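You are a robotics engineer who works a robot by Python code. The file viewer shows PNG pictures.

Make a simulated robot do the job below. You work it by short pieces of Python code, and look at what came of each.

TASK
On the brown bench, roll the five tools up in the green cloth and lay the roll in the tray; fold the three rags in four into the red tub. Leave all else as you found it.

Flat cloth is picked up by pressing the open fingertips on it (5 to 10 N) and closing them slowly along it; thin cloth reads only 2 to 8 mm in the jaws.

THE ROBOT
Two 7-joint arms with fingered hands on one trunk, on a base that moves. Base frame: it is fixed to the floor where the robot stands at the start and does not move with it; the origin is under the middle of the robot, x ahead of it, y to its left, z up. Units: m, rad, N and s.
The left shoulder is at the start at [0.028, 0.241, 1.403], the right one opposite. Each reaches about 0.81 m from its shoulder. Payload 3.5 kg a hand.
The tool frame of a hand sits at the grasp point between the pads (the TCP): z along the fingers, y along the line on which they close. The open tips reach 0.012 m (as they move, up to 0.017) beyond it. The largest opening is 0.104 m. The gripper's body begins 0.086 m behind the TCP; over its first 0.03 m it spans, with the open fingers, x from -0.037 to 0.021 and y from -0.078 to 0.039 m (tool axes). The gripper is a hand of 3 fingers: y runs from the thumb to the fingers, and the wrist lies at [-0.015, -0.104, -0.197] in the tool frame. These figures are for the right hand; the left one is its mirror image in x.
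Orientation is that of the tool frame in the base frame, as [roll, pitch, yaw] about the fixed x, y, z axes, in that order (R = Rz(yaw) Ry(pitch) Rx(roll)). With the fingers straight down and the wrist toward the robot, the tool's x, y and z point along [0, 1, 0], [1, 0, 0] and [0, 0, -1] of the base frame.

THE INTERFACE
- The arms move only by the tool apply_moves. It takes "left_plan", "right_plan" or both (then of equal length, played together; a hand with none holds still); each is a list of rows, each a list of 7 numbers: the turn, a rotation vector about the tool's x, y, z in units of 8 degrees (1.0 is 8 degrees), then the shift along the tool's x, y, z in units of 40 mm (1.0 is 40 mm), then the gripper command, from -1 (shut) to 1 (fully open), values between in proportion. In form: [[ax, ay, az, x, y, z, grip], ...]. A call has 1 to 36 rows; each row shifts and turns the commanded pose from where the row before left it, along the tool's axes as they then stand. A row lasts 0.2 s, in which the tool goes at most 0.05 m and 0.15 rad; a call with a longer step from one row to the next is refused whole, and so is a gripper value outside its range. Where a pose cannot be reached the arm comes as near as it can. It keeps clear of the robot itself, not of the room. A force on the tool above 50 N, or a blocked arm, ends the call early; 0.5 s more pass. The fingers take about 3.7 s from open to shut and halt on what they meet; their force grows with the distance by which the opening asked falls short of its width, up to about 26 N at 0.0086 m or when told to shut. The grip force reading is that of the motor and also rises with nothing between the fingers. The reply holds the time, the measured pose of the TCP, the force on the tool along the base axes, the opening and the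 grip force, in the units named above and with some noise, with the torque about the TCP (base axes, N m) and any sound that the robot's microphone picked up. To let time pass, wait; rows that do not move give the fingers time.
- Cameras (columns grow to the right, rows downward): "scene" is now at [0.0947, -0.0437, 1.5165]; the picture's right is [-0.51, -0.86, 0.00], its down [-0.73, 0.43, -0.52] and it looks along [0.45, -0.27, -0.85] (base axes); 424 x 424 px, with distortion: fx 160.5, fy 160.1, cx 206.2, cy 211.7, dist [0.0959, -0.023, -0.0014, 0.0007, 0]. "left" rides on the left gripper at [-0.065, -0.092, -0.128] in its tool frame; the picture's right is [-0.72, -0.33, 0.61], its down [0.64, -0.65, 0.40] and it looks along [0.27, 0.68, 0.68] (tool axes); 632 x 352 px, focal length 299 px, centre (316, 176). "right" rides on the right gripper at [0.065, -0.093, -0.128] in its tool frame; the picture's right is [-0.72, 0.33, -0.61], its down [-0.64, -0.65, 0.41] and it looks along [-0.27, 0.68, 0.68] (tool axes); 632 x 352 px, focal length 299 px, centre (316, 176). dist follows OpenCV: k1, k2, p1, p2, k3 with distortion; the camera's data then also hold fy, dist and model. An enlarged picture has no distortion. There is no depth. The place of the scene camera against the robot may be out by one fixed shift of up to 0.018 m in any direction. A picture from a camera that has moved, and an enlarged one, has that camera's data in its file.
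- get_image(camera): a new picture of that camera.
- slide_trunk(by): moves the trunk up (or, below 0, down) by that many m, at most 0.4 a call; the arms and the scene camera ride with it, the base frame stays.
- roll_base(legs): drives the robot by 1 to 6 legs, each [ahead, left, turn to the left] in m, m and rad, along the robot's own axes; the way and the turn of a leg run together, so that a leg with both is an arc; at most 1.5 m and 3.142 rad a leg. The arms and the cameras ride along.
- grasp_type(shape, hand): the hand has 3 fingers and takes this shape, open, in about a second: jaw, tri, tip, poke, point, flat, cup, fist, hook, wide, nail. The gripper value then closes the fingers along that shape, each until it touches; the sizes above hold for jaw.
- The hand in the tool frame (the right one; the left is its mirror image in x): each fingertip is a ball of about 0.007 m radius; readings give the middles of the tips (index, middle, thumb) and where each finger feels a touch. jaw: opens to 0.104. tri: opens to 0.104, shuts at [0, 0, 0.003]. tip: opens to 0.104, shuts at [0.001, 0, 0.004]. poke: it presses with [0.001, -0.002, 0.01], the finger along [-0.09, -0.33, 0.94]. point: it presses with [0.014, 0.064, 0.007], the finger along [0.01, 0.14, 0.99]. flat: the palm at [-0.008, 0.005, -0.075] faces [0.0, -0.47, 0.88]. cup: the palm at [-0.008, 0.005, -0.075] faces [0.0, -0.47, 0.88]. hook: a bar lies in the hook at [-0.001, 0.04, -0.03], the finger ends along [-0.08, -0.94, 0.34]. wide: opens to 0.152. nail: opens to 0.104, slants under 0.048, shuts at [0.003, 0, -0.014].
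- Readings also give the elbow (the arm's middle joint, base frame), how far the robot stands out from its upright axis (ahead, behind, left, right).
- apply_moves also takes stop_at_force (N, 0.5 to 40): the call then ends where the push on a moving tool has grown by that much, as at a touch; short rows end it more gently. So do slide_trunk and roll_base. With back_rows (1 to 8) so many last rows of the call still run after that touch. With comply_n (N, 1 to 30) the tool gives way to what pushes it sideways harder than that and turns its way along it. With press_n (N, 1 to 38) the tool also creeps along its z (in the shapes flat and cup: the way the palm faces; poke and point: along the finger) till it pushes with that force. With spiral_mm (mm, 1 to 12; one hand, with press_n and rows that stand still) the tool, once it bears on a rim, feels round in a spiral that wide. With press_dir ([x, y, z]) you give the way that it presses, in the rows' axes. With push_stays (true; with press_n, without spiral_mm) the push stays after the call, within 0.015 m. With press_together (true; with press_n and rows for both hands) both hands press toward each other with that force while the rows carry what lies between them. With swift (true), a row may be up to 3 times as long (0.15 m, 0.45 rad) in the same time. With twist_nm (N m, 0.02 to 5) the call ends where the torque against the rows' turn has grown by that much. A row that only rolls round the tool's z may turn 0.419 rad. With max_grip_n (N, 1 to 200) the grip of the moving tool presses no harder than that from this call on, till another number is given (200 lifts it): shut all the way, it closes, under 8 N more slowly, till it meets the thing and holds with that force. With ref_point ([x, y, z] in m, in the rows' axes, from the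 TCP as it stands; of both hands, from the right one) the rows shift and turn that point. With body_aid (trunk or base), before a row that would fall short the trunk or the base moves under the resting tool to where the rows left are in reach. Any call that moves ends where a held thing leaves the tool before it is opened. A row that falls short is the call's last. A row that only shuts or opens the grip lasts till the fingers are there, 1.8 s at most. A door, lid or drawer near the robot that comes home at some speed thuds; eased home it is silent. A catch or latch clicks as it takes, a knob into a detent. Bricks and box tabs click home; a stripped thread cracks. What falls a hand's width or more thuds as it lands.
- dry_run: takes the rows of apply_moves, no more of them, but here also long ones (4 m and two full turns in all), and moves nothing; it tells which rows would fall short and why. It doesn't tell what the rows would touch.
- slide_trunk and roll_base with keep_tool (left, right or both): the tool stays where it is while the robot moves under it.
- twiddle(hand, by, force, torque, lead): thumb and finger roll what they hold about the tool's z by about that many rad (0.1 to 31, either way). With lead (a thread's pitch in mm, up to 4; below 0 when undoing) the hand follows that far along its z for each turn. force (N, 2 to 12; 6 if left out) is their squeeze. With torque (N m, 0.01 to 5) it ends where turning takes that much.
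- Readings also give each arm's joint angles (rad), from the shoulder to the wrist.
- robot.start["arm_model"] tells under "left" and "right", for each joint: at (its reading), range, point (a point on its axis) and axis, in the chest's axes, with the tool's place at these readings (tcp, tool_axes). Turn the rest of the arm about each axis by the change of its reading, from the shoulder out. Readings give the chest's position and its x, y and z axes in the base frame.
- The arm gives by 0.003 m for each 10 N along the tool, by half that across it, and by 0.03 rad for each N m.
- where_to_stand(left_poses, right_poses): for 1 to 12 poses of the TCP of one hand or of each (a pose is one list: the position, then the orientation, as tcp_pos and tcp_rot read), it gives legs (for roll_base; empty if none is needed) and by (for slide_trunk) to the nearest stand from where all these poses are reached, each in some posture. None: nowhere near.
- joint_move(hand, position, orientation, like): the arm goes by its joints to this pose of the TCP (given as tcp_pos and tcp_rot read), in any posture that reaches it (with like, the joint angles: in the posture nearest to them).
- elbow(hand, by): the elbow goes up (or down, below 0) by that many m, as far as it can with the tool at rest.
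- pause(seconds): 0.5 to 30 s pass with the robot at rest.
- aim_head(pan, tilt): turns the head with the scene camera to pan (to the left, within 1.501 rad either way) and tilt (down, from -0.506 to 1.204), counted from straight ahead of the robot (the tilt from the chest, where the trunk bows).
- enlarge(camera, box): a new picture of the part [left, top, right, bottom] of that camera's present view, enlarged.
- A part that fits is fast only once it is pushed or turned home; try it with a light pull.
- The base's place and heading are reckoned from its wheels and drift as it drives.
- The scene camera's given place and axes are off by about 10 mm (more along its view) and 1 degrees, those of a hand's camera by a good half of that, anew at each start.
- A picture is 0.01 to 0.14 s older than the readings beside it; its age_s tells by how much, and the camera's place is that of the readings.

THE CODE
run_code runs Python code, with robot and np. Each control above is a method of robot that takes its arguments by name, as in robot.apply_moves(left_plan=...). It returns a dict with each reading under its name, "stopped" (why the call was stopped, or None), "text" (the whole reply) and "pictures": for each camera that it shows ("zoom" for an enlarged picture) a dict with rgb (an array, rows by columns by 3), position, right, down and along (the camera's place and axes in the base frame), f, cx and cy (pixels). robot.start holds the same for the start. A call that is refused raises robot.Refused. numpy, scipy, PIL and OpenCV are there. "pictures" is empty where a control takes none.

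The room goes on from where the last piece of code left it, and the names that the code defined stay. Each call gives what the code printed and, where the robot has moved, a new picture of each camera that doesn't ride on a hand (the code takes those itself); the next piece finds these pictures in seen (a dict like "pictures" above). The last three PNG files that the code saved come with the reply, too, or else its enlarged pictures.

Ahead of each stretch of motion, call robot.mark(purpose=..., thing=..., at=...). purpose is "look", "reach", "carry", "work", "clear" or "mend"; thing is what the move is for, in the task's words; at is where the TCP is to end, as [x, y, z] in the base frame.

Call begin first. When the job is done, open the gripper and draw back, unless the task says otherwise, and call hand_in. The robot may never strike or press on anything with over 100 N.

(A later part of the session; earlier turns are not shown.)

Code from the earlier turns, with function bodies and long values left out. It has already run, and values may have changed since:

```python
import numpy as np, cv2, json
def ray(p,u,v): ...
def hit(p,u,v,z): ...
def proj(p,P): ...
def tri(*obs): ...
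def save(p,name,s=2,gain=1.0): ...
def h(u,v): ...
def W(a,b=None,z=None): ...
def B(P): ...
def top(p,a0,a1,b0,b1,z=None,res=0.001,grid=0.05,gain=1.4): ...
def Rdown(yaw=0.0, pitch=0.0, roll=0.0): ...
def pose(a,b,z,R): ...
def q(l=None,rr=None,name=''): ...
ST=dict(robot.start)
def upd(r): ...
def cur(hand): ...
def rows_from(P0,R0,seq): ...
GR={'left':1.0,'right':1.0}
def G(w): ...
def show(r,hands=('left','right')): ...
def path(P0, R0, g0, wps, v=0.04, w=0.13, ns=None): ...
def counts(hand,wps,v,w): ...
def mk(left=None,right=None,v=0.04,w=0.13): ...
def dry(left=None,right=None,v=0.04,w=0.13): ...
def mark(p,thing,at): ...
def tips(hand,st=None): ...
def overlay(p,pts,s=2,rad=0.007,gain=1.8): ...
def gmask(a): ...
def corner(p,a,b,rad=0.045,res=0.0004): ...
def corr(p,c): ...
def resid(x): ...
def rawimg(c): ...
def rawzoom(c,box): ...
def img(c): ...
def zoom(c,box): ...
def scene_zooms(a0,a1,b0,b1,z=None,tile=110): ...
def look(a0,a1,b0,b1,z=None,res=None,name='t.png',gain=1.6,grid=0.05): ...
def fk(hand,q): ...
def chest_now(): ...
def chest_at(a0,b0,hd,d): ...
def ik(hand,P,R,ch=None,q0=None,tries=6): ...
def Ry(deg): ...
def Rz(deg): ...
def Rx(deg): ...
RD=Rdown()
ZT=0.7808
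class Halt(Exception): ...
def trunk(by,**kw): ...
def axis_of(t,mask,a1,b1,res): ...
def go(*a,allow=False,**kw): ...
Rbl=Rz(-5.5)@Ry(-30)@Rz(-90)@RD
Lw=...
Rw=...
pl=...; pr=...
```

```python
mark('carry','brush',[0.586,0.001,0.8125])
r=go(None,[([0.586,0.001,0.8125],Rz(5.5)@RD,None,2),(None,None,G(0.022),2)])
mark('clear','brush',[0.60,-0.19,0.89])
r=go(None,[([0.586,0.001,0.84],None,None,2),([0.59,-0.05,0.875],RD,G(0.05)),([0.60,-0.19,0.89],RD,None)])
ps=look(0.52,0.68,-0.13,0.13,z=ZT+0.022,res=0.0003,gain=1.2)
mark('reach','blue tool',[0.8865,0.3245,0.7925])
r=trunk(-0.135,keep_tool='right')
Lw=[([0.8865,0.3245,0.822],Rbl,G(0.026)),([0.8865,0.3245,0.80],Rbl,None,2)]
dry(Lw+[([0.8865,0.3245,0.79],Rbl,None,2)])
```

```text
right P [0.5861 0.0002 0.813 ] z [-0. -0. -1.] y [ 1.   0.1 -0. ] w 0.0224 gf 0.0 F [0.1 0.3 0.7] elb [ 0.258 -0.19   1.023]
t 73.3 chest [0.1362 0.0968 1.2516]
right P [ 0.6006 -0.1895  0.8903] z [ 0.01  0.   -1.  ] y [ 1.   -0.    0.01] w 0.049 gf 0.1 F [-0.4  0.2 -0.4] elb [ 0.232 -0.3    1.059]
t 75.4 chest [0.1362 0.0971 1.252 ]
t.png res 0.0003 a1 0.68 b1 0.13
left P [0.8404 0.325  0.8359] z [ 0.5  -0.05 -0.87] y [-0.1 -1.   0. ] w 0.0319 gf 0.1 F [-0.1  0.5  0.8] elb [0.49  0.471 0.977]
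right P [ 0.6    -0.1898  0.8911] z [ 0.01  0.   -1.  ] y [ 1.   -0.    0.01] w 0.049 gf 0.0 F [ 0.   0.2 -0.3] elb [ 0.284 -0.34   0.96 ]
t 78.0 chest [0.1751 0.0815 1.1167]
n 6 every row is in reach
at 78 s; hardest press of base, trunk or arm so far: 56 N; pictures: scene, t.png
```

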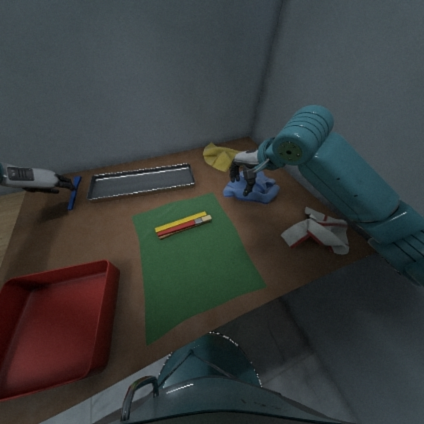

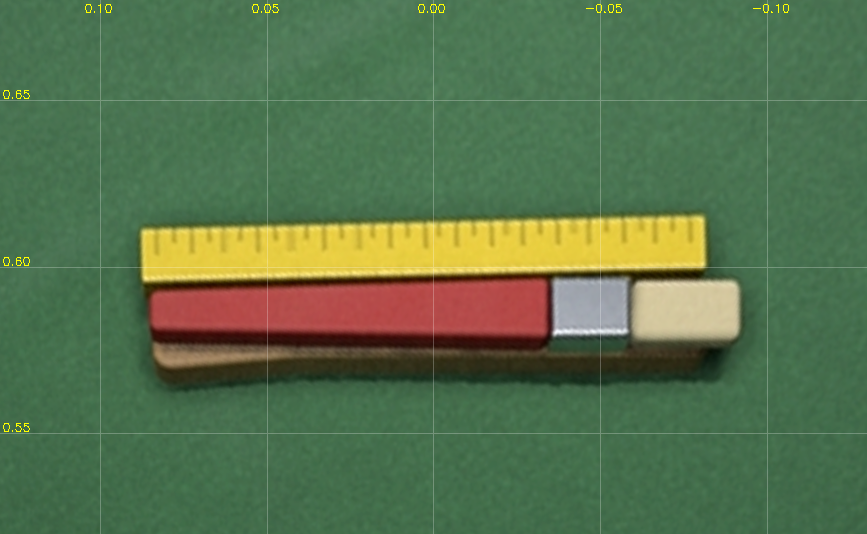

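```python
def pdir(R): return [float(x) for x in R.T@np.array([0,0,-1.])]
r=go([([0.8865,0.3245,0.818],Rbl,G(0.026)),([0.8865,0.3245,0.80],Rbl,None,2),([0.8865,0.3245,0.7935],Rbl,None,1)])
pl=img('left');save(pl,'z1.png',2,1.6)
r=go([(None,None,None,4)],press_n=3,press_dir=pdir(Rbl))
print(ST['left_fingertips'])
save(img('left'),'z2.png',2,1.6)
```

```text
NOTE ['left_touch: [-, -, [-0.0026, -0.0244, 0.0127]]']
left P [0.8865 0.3248 0.7937] z [ 0.5  -0.05 -0.87] y [-0.1 -1.   0. ] w 0.0232 gf 0.1 F [-0.6  0.3  2.5] elb [0.533 0.414 0.989]
t 79.5 chest [0.175  0.0814 1.1167]
NOTE ['left_touch: [[-0.0042, 0.0169, 0.012], -, [-0.003, -0.0221, 0.0121]]']
left P [0.8862 0.3256 0.7931] z [ 0.5  -0.05 -0.87] y [-0.1 -1.  -0. ] w 0.0239 gf 0.8 F [-0.5  0.1  4.2] elb [0.532 0.413 0.989]
t 80.9 chest [0.1749 0.0815 1.1167]
[[-0.0011, 0.0161, 0.0027], [0.0086, -0.0035, -0.0526], [-0.0004, -0.0193, 0.0027]]
at 81 s; hardest press of base, trunk or arm so far: 56 N; pictures: scene, z1.png, z2.png
```

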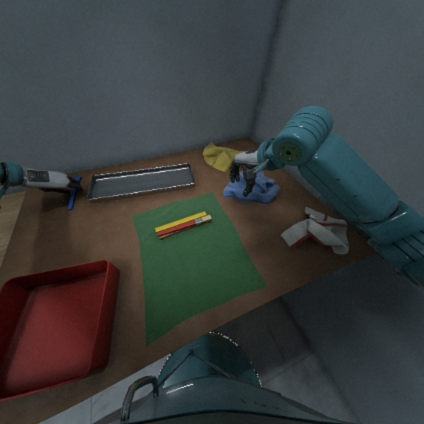

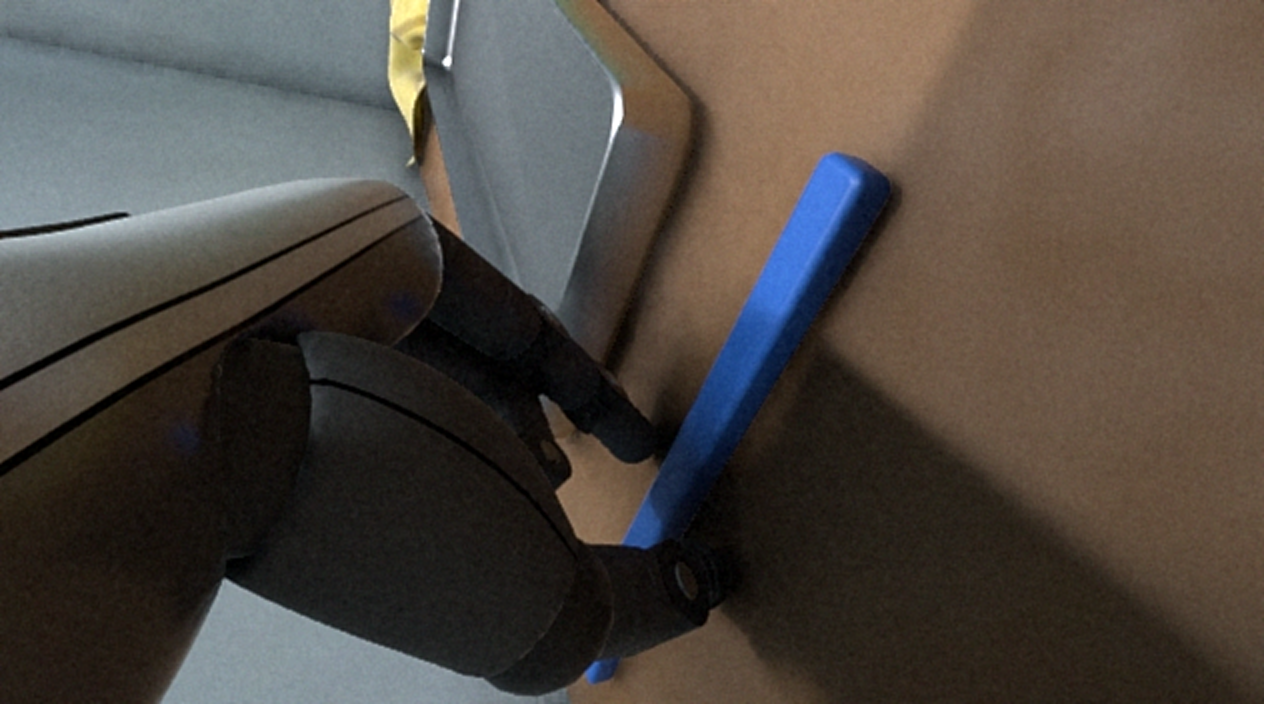

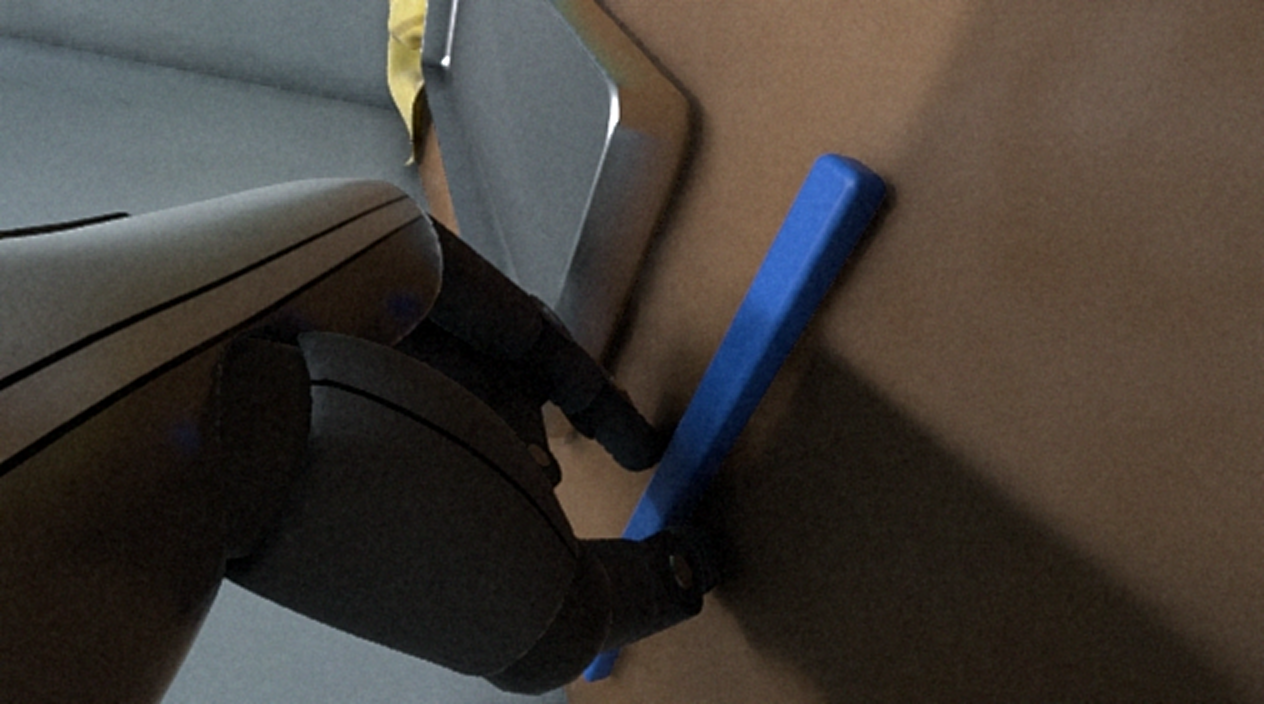

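```python
r=go([(None,None,-1,4)],press_n=3,press_dir=pdir(Rbl),max_grip_n=7)
print(ST['left_fingertips'])
if not (ST['left_gripper_width']>0.006 and ST['left_grasp_force']>4): raise Halt('no hold')
mark('carry','blue tool',[0.605,0.0,0.82])
r=go([([0.884,0.3256,0.812],Rbl,None,3),([0.86,0.328,0.828],Rbl,None,2)])
save(img('left'),'z2.png',2,1.6); save(zoom('scene',[30,150,110,230]),'z1.png',2,1.8)
```

```text
NOTE ['left_touch: [[-0.0027, 0.0118, 0.0079], -, [0.0007, -0.0092, 0.0028]]']
left P [0.8859 0.3251 0.7933] z [ 0.5  -0.05 -0.87] y [-0.1 -1.   0. ] w 0.0175 gf 6.0 F [-0.2  0.   3.2] elb [0.532 0.414 0.988]
t 82.2 chest [0.1748 0.0813 1.1167]
[[0.0001, 0.0139, 0.0046], [0.0081, -0.0025, -0.0554], [-0.0001, -0.0148, 0.0024]]
NOTE ['stopped in row 5 (left hand): the held thing left the tool; the commanded pose is now the measured one']
STOPPED stopped in row 5 (left hand): the held thing left the tool; the commanded pose is now the measured one
left P [0.8605 0.3274 0.8273] z [ 0.5  -0.05 -0.87] y [-0.1 -1.  -0. ] w 0.0 gf 0.0 F [0.1 0.  0.7] elb [0.507 0.451 0.979]
t 83.9 chest [0.175  0.0814 1.1167]
Traceback (most recent call last):
  File "code42", line 6, in <module>
    r=go([([0.884,0.3256,0.812],Rbl,None,3),([0.86,0.328,0.828],Rbl,None,2)])
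  File "code32", line 8, in go
    if r['stopped'] and not allow: raise Halt(r['stopped'])
                                   ^^^^^^^^^^^^^^^^^^^^^^^^
Halt: stopped in row 5 (left hand): the held thing left the tool; the commanded pose is now the measured one
at 84 s; hardest press of base, trunk or arm so far: 56 N; pictures: scene
```

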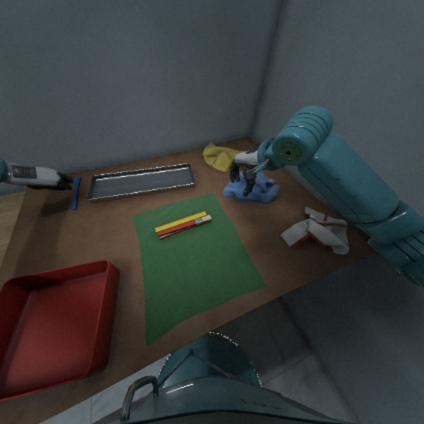

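```python
pl=img('left');save(pl,'z2.png',2,1.6); save(zoom('scene',[45,160,105,220]),'z1.png',2,1.8)
save(top(pl,0.76,1.0,0.24,0.42,z=ZT+0.008,res=0.0003,gain=1.8,grid=0.02),'tl.png',1)
```

```text
at 84 s; hardest press of base, trunk or arm so far: 56 N; pictures: z2.png, z1.png, tl.png
```

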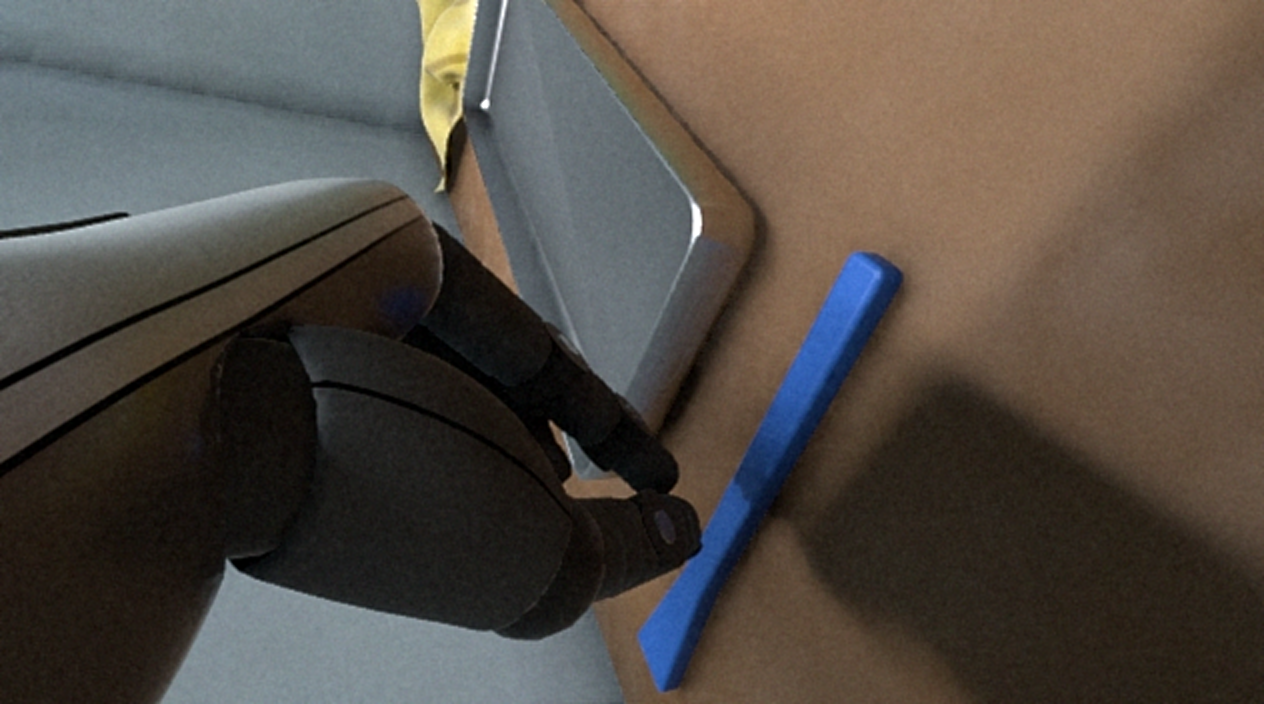

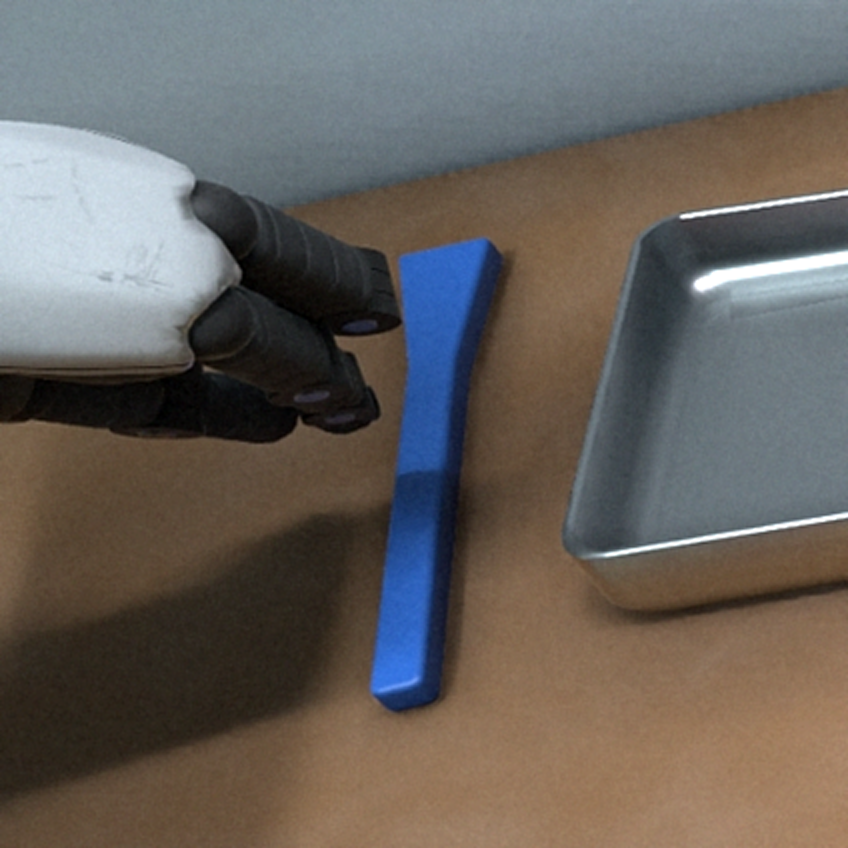

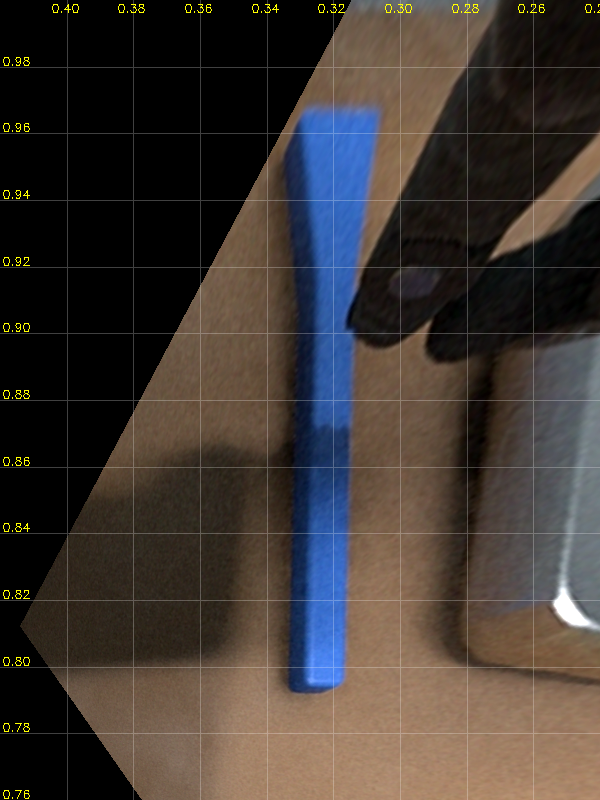

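```python
for t in(15,18,22):
    Rb2=Rz(-1.7)@Ry(-t)@Rz(-90)@RD
    print(t,end=' ');dry([([0.875,0.3205,0.845],Rb2,None),([0.878,0.3205,0.785],Rb2,None)])
```

```text
15 n 5 left hand would fall short: row 4, 5 (row 4: the arm is stretched; short by 0.008 m and 0.0 rad; the last pose is in reach with the trunk moved by -0.15 m; with body_aid the robot looks for a place from which the rows are in reach)
18 n 4 every row is in reach
22 n 4 every row is in reach
at 84 s; hardest press of base, trunk or arm so far: 56 N; pictures: scene
```

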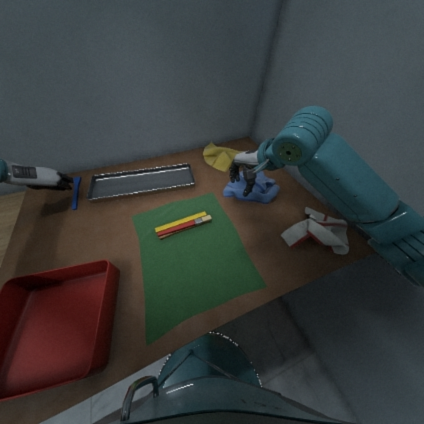

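```python
Rb2=Rz(-1.7)@Ry(-22)@Rz(-90)@RD
mark('mend','blue tool',[0.885,0.3205,0.785])
r=go([([0.875,0.326,0.84],Rb2,None,2)])
r=upd(robot.grasp_type(shape='nail',hand='left')); GR['left']=1.0; print(r['left_fingertips'],r['left_tcp_pos'])
r=go([(None,None,G(0.05),1),([0.883,0.3205,0.828],Rb2,G(0.024),4),([0.885,0.3205,0.812],Rb2,None,3)])
print(ST['left_fingertips'], [B(t) for t in tips('left')])
save(img('left'),'z2.png',2,1.6)
```

```text
left P [0.8748 0.3263 0.8402] z [ 0.37 -0.01 -0.93] y [-0.03 -1.   -0.  ] w 0.0 gf 3.4 F [ 0.2 -0.   0.5] elb [0.54  0.419 1.01 ]
t 84.9 chest [0.1751 0.0816 1.1167]
[[0.0003, 0.0505, 0.005], [0.0082, -0.0034, -0.0474], [-0.0015, -0.0552, 0.0025]] [0.9319, -0.0606, 0.8401]
left P [0.8852 0.3205 0.8115] z [ 0.37 -0.01 -0.93] y [-0.03 -1.   -0.  ] w 0.0251 gf 0.0 F [-0.3 -0.1  0.6] elb [0.551 0.396 1.014]
t 89.3 chest [0.1751 0.0814 1.1166]
[[-0.0019, 0.0209, -0.0139], [0.0082, -0.0034, -0.0474], [-0.0011, -0.02, -0.0151]] [array([0.8776, 0.2998, 0.8236]), array([0.8751, 0.3241, 0.8585]), array([0.8791, 0.3407, 0.8251])]
at 89 s; hardest press of base, trunk or arm so far: 56 N; pictures: scene, z2.png
```

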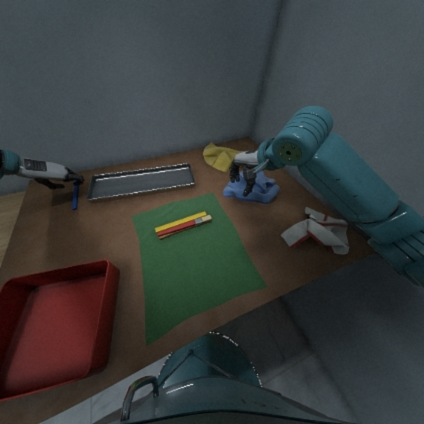

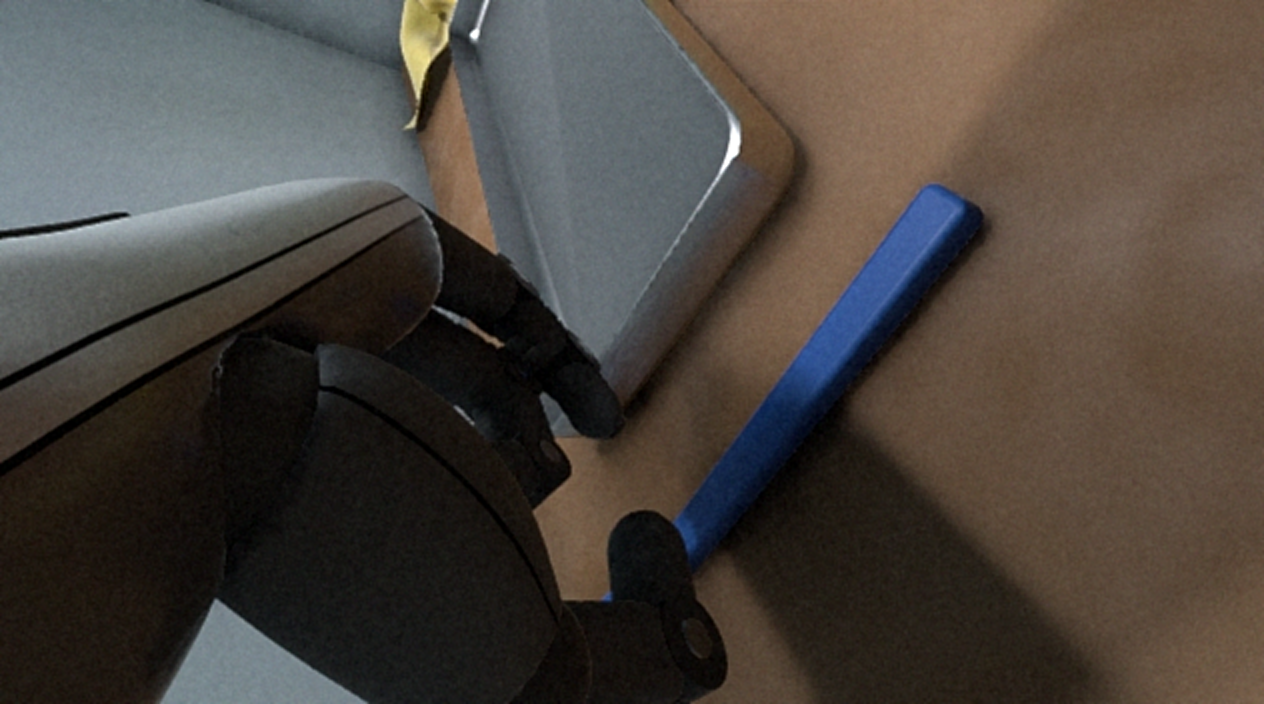

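```python
r=go([([0.890,0.3205,0.790],Rb2,None,2),([0.890,0.3205,0.7805],Rb2,None,2)])
r=go([(None,None,None,5)],press_n=3,press_dir=pdir(Rb2))
print(ST['left_fingertips'], [B(t) for t in tips('left')])
save(img('left'),'z2.png',2,1.6)
```

```text
NOTE ['left_touch: [[-0.002, 0.0471, -0.0285], -, -]']
left P [0.8882 0.3193 0.7815] z [ 0.37 -0.02 -0.93] y [-0.03 -1.    0.01] w 0.0251 gf 0.1 F [0.7 1.2 2. ] elb [0.567 0.365 1.037]
t 90.6 chest [0.1751 0.0816 1.1167]
NOTE ['left_touch: [[-0.0027, 0.0469, -0.028], -, -]']
left P [0.8877 0.3194 0.7807] z [ 0.37 -0.02 -0.93] y [-0.03 -1.    0.01] w 0.0236 gf 0.0 F [0.  2.1 2.6] elb [0.567 0.365 1.037]
t 91.8 chest [0.175  0.0815 1.1167]
[[-0.0019, 0.0188, -0.0131], [0.0082, -0.0034, -0.0474], [-0.0011, -0.02, -0.0151]] [array([0.8804, 0.3009, 0.7923]), array([0.8777, 0.3235, 0.8277]), array([0.8816, 0.3397, 0.7941])]
at 92 s; hardest press of base, trunk or arm so far: 56 N; pictures: scene, z2.png
```

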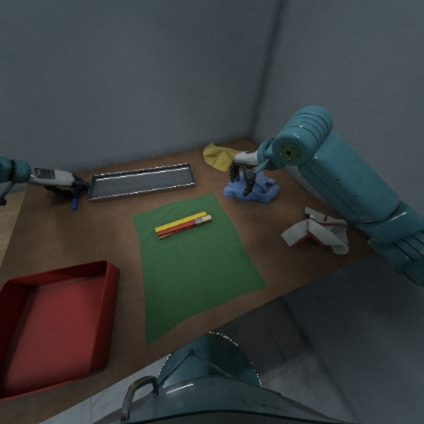

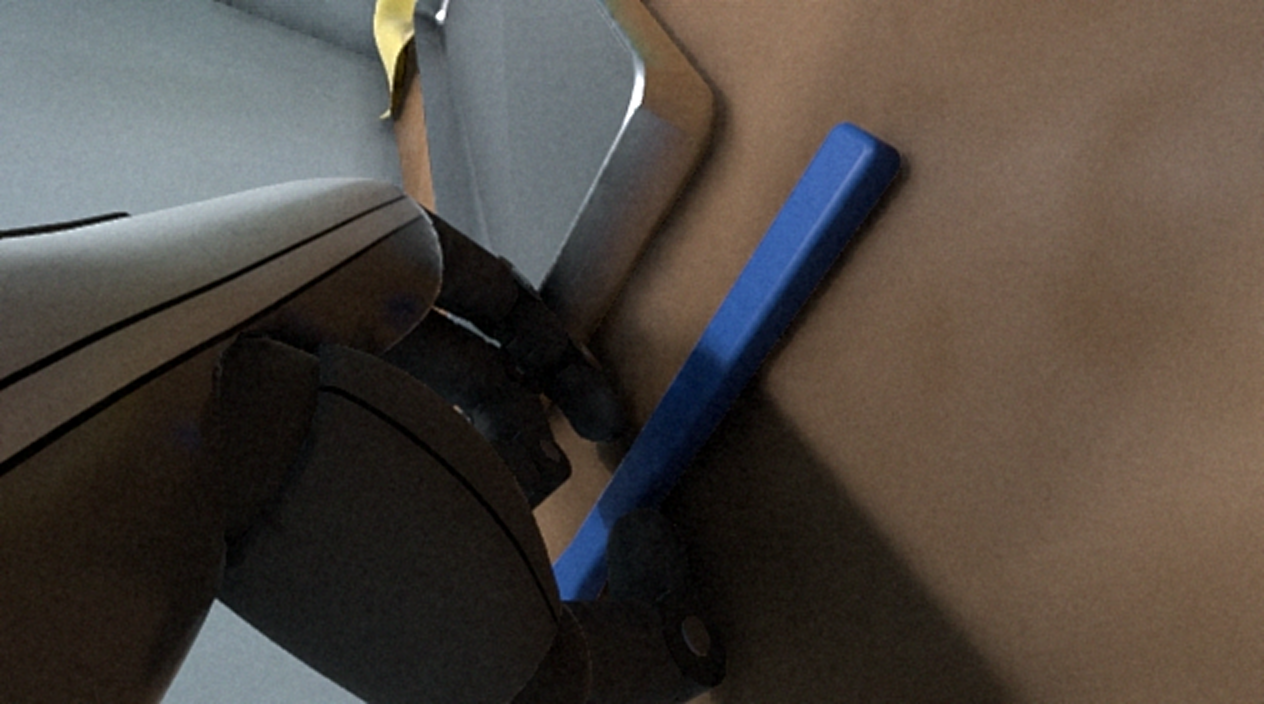

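```python
r=go([([0.888,0.3235,0.7785],Rb2,None,2),(None,None,None,4)],press_n=3,press_dir=pdir(Rb2))
print(ST['left_fingertips'], [B(t) for t in tips('left')])
r=go([(None,None,-1,5)],press_n=3,press_dir=pdir(Rb2),max_grip_n=6)
print(ST['left_fingertips'], [B(t) for t in tips('left')])
save(img('left'),'z2.png',2,1.6)
```

```text
NOTE ['left_touch: [[-0.0029, 0.051, -0.0319], -, -]']
left P [0.8877 0.3231 0.7775] z [ 0.38 -0.01 -0.93] y [-0.03 -1.   -0.  ] w 0.0243 gf 0.0 F [0.9 1.7 2.5] elb [0.566 0.368 1.034]
t 93.3 chest [0.1749 0.0816 1.1167]
[[-0.0019, 0.0188, -0.0131], [0.0082, -0.0034, -0.0474], [-0.0011, -0.02, -0.0151]] [array([0.8805, 0.3045, 0.7888]), array([0.8775, 0.3267, 0.8245]), array([0.8816, 0.3433, 0.7911])]
NOTE ['left_touch: [[-0.0006, 0.009, -0.0096], -, [-0.0009, -0.0091, -0.0114]]']
left P [0.8872 0.323  0.7773] z [ 0.38 -0.01 -0.93] y [-0.03 -1.   -0.01] w 0.0141 gf 2.7 F [-0.2  0.1  1.5] elb [0.563 0.371 1.028]
t 95.4 chest [0.1751 0.0815 1.1166]
[[-0.0029, 0.0141, -0.0139], [0.0084, -0.0027, -0.0587], [-0.0031, -0.0158, -0.0148]] [array([0.8789, 0.3091, 0.789 ]), array([0.873 , 0.3259, 0.8349]), array([0.8793, 0.339 , 0.7899])]
at 95 s; hardest press of base, trunk or arm so far: 56 N; pictures: scene, z2.png
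```

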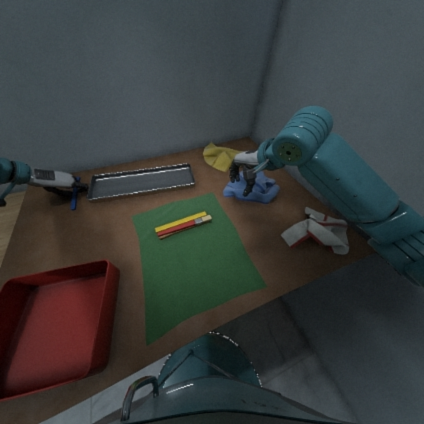

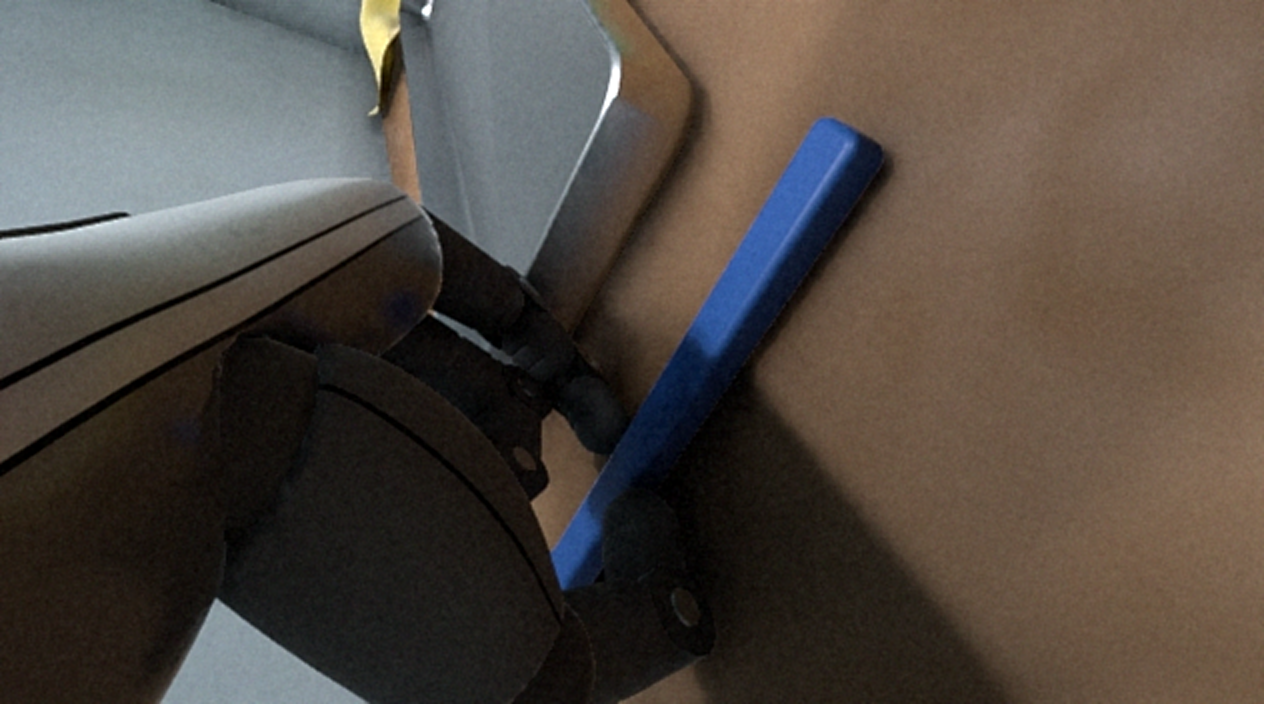

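```python
mark('carry','blue tool',[0.605,0.0,0.81])
r=go([(None,None,None,1),([0.886,0.3245,0.7895],Rb2,None,3)],allow=True)
print(ST['left_fingertips'])
save(img('left'),'z2.png',2,1.6); save(zoom('scene',[45,160,105,220]),'z1.png',2,1.8)
```

```text
NOTE ['left_touch: [[-0.0017, 0.0086, -0.0119], -, [-0.0016, -0.0091, -0.0132]]']
left P [0.8862 0.3241 0.7889] z [ 0.37 -0.01 -0.93] y [-0.03 -1.    0.  ] w 0.0141 gf 3.1 F [0.1 0.4 0. ] elb [0.557 0.384 1.019]
t 96.7 chest [0.1752 0.0813 1.1167]
[[-0.0029, 0.0142, -0.0133], [0.0086, -0.0026, -0.0535], [-0.0031, -0.0158, -0.0148]]
at 97 s; hardest press of base, trunk or arm so far: 56 N; pictures: scene, z2.png, z1.png
```

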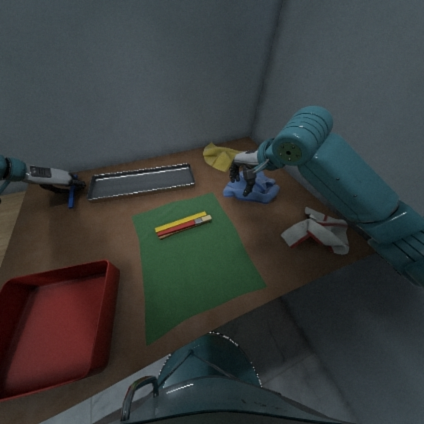

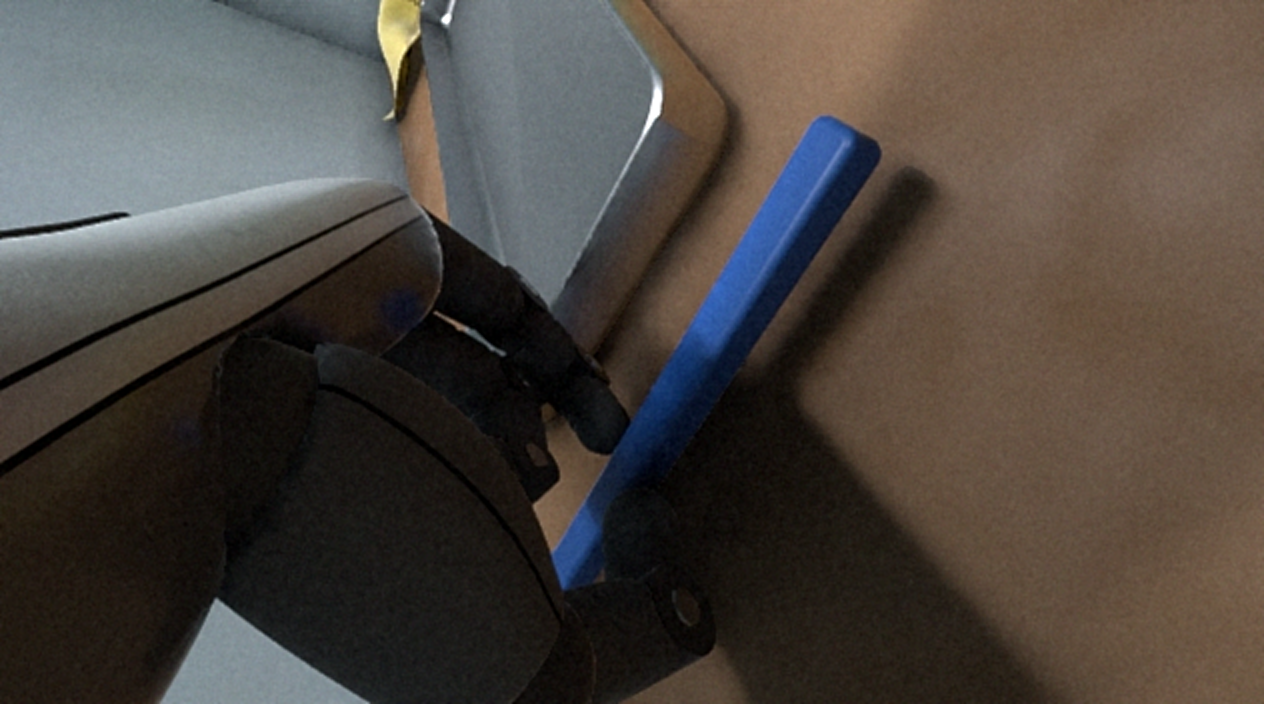

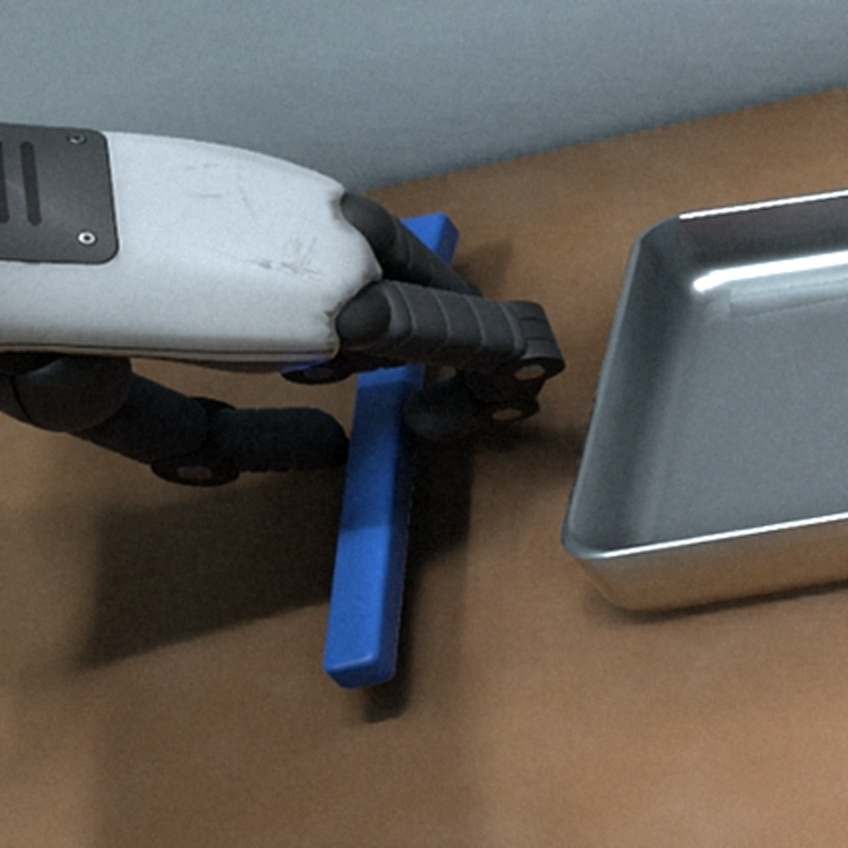

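```python
ch=chest_at(0.1047,0.108,-0.377,0.16)
Rp1=Rz(-90+1.5)@Ry(-22)@Rz(-90)@RD; Rp2=Rz(90+1.5)@Ry(-22)@Rz(-90)@RD
print(ik('left',[0.606,-0.005,0.81],Rp1,ch)); print(ik('left',[0.606,0.005,0.81],Rp2,ch)); print(ik('left',[0.74,0.32,0.80],Rb2,ch))
print(ST['left_joint angles'])
```

```text
(np.float64(0.0), array([ 1.06,  0.06, -0.74,  0.54,  1.3 , -1.67, -2.6 ]), array([0.491, 0.213, 1.08 ]), array([0.676, 0.04 , 0.958]))
(np.float64(0.0), array([ 0.72, -0.05, -0.94,  1.24, -0.29, -1.76,  1.07]), array([0.409, 0.206, 1.003]), array([ 0.536, -0.04 ,  0.958]))
(np.float64(0.0), array([ 0.41,  0.78, -0.19,  1.19,  1.46, -1.05, -1.71]), array([0.412, 0.47 , 1.04 ]), array([0.699, 0.393, 0.948]))
[1.276, 0.677, -0.37, 0.41, 1.367, -1.304, -1.962]
at 97 s; hardest press of base, trunk or arm so far: 56 N; pictures: none, as the robot has not moved
```

```python
mark('carry','blue tool',[0.605,-0.002,0.803])
r=go([([0.86,0.33,0.795],Rb2,None,1),([0.78,0.32,0.795],Rb2,None)])
r=trunk(0.125,keep_tool='both')
Lw=[([0.70,0.26,0.803],Rz(-35)@Ry(-22)@Rz(-90)@RD,None),([0.635,0.13,0.822],Rz(-75)@Ry(-22)@Rz(-90)@RD,None),([0.607,0.01,0.82],Rp1,None),([0.605,-0.002,0.809],Rp1,None,1)]
if dry(Lw):
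    r=go(Lw)
    pl=img('left');save(pl,'z2.png',2,1.2)
    save(np.vstack([top(pl,0.555,0.645,-0.11,0.11,z=zz,res=0.00025,gain=1.2,grid=0.02) for zz in(0.8205,0.800)]),'tl.png',1)
```

```text
NOTE ['left_touch: [[-0.0012, 0.0081, -0.0108], -, [-0.0005, -0.0089, -0.0119]]']
left P [0.7795 0.3198 0.7947] z [ 0.38 -0.01 -0.93] y [-0.03 -1.   -0.  ] w 0.0137 gf 2.3 F [0.6 0.5 0.3] elb [0.452 0.495 0.958]
t 98.1 chest [0.1754 0.0814 1.1166]
left P [0.7799 0.3201 0.7942] z [ 0.37 -0.01 -0.93] y [-0.03 -1.    0.  ] w 0.0137 gf 3.8 F [0.3 0.  0.1] elb [0.452 0.432 1.053]
right P [ 0.5999 -0.1893  0.889 ] z [ 0.01  0.   -1.  ] y [ 1.   -0.    0.01] w 0.049 gf 0.1 F [-0.1  0.1  1. ] elb [ 0.236 -0.305  1.052]
t 100.6 chest [0.1385 0.0958 1.2408]
n 16 every row is in reach
NOTE ['left_touch: [[0.0007, 0.0072, -0.0076], -, [-0.0005, -0.0098, -0.0066]]']
left P [ 0.6054 -0.0027  0.8086] z [ 0.01 -0.37 -0.93] y [-1.   -0.03  0.01] w 0.0129 gf 3.0 F [0.5 0.9 1.3] elb [0.487 0.201 1.094]
t 104.1 chest [0.1387 0.0957 1.2408]
at 104 s; hardest press of base, trunk or arm so far: 56 N; pictures: scene, z2.png, tl.png
```

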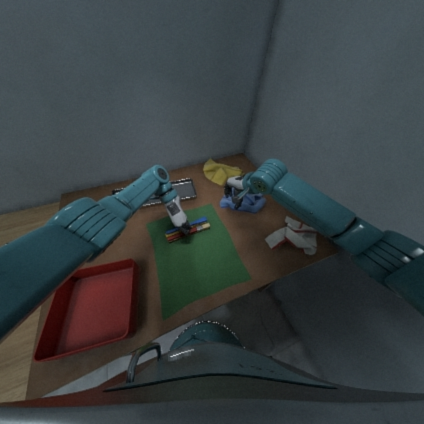

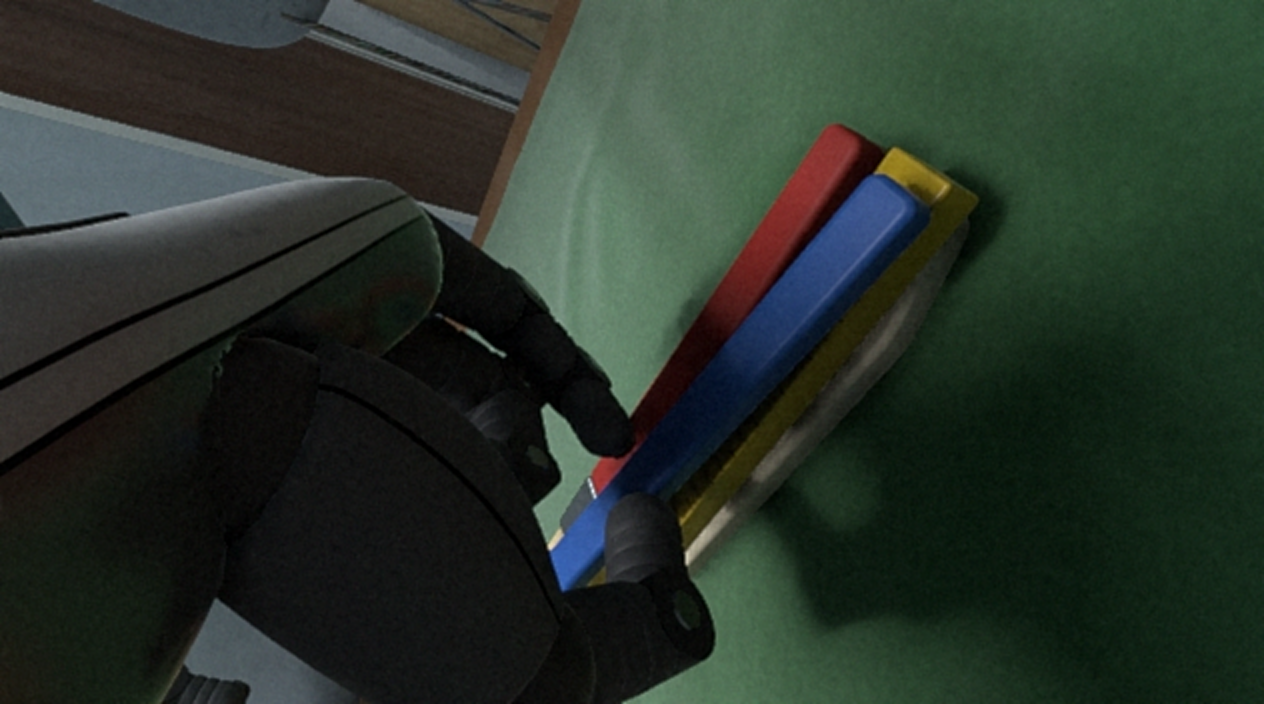

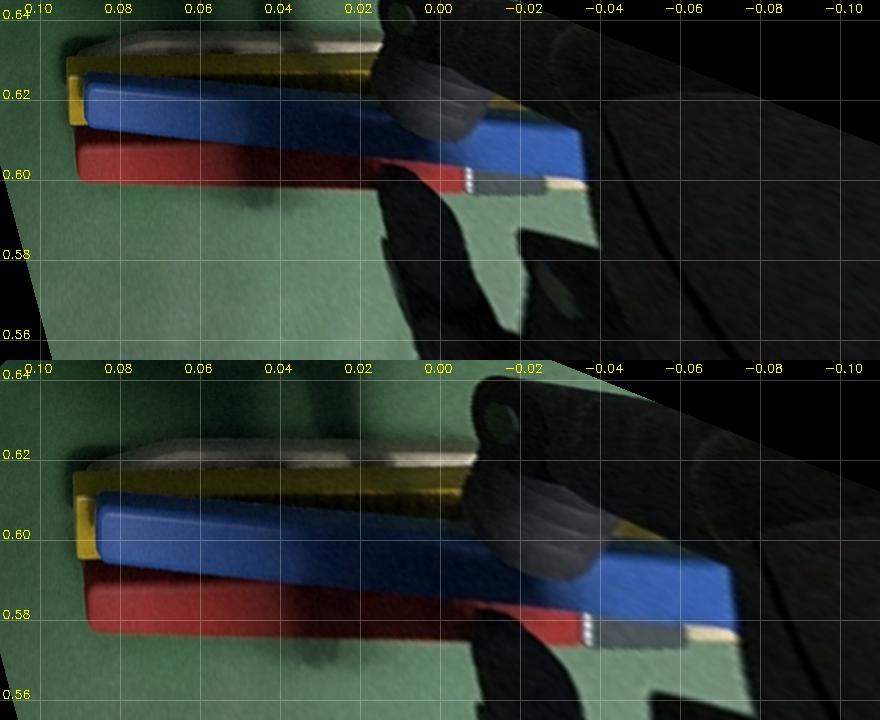

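```python
r=go([([0.604,-0.002,0.8015],Rp1,None,2),(None,None,G(0.024),2)])
mark('clear','blue tool',[0.62,0.10,0.88])
r=go([([0.604,0.002,0.825],Rp1,None,2),([0.62,0.06,0.87],Rz(-65)@Ry(-15)@Rz(-90)@RD,None)])
pl=img('left');save(pl,'z2.png',2,1.2)
ps=look(0.52,0.68,-0.13,0.13,z=ZT+0.025,res=0.0003,gain=1.2)
```

```text
left P [ 0.6046 -0.0015  0.8016] z [ 0.01 -0.38 -0.93] y [-1.   -0.03 -0.  ] w 0.0239 gf 0.1 F [0.1 1.  1. ] elb [0.486 0.2   1.093]
t 105.8 chest [0.1386 0.0958 1.2408]
left P [0.62   0.0602 0.871 ] z [ 0.11 -0.23 -0.97] y [-0.91 -0.42 -0.01] w 0.0239 gf 0.1 F [ 0.7 -0.1  0.4] elb [0.485 0.318 1.055]
t 107.5 chest [0.1386 0.096  1.2416]
t.png res 0.0003 a1 0.68 b1 0.13
at 109 s; hardest press of base, trunk or arm so far: 56 N; pictures: scene, z2.png, t.png
```

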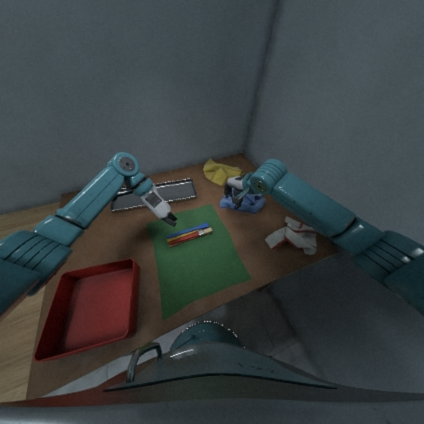

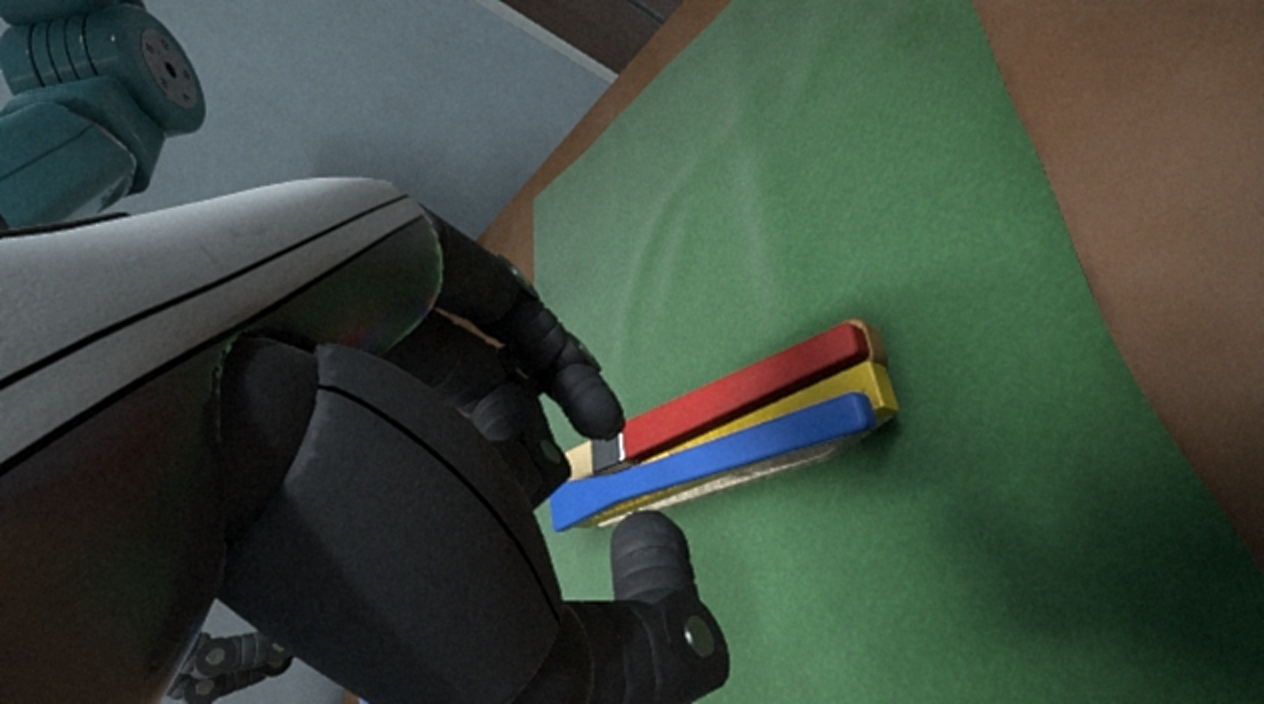

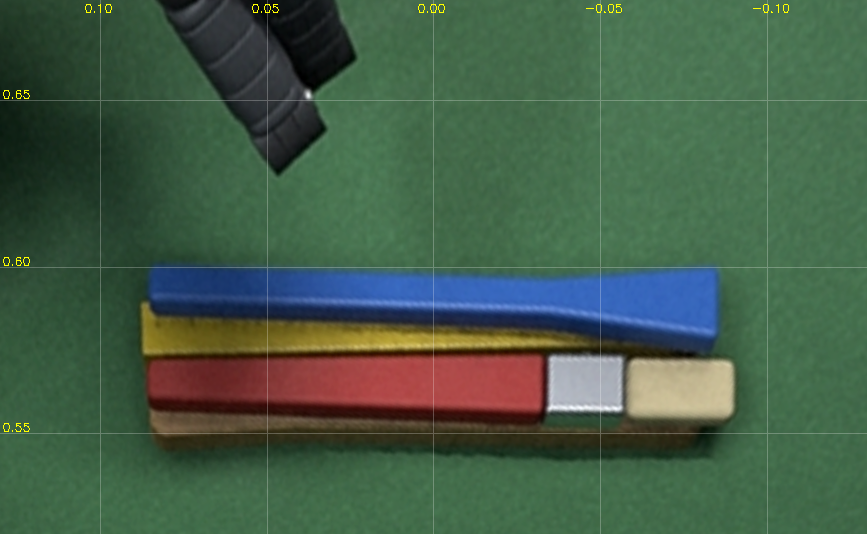

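```python
ps=look(0.3,1.02,-0.5,0.5,z=ZT+0.002,res=0.001)
print({k:v for k,v in ps[0].items() if k!='rgb'})
save(top(img('left'),0.3,0.75,-0.2,0.2,z=ZT+0.002,res=0.0006),'tl.png',1)
save(top(img('right'),0.45,0.85,-0.3,0.2,z=ZT+0.002,res=0.0006),'tr.png',1)
```

```text
t.png res 0.001 a1 1.02 b1 0.5
{'position': array([ 0.2621, -0.0502,  1.3636]), 'right': array([-0.7249, -0.6888,  0.0075]), 'down': array([-0.5514,  0.5736, -0.6058]), 'along': array([ 0.413 , -0.4432, -0.7956]), 'f': 160.5, 'cx': 206.2, 'cy': 211.7, 'fy': 160.1, 'dist': array([ 0.0959, -0.023 , -0.0014,  0.0007,  0.    ]), 'model': 'radial', 'age_s': 0.016}
at 116 s; hardest press of base, trunk or arm so far: 56 N; pictures: t.png, tl.png, tr.png
```

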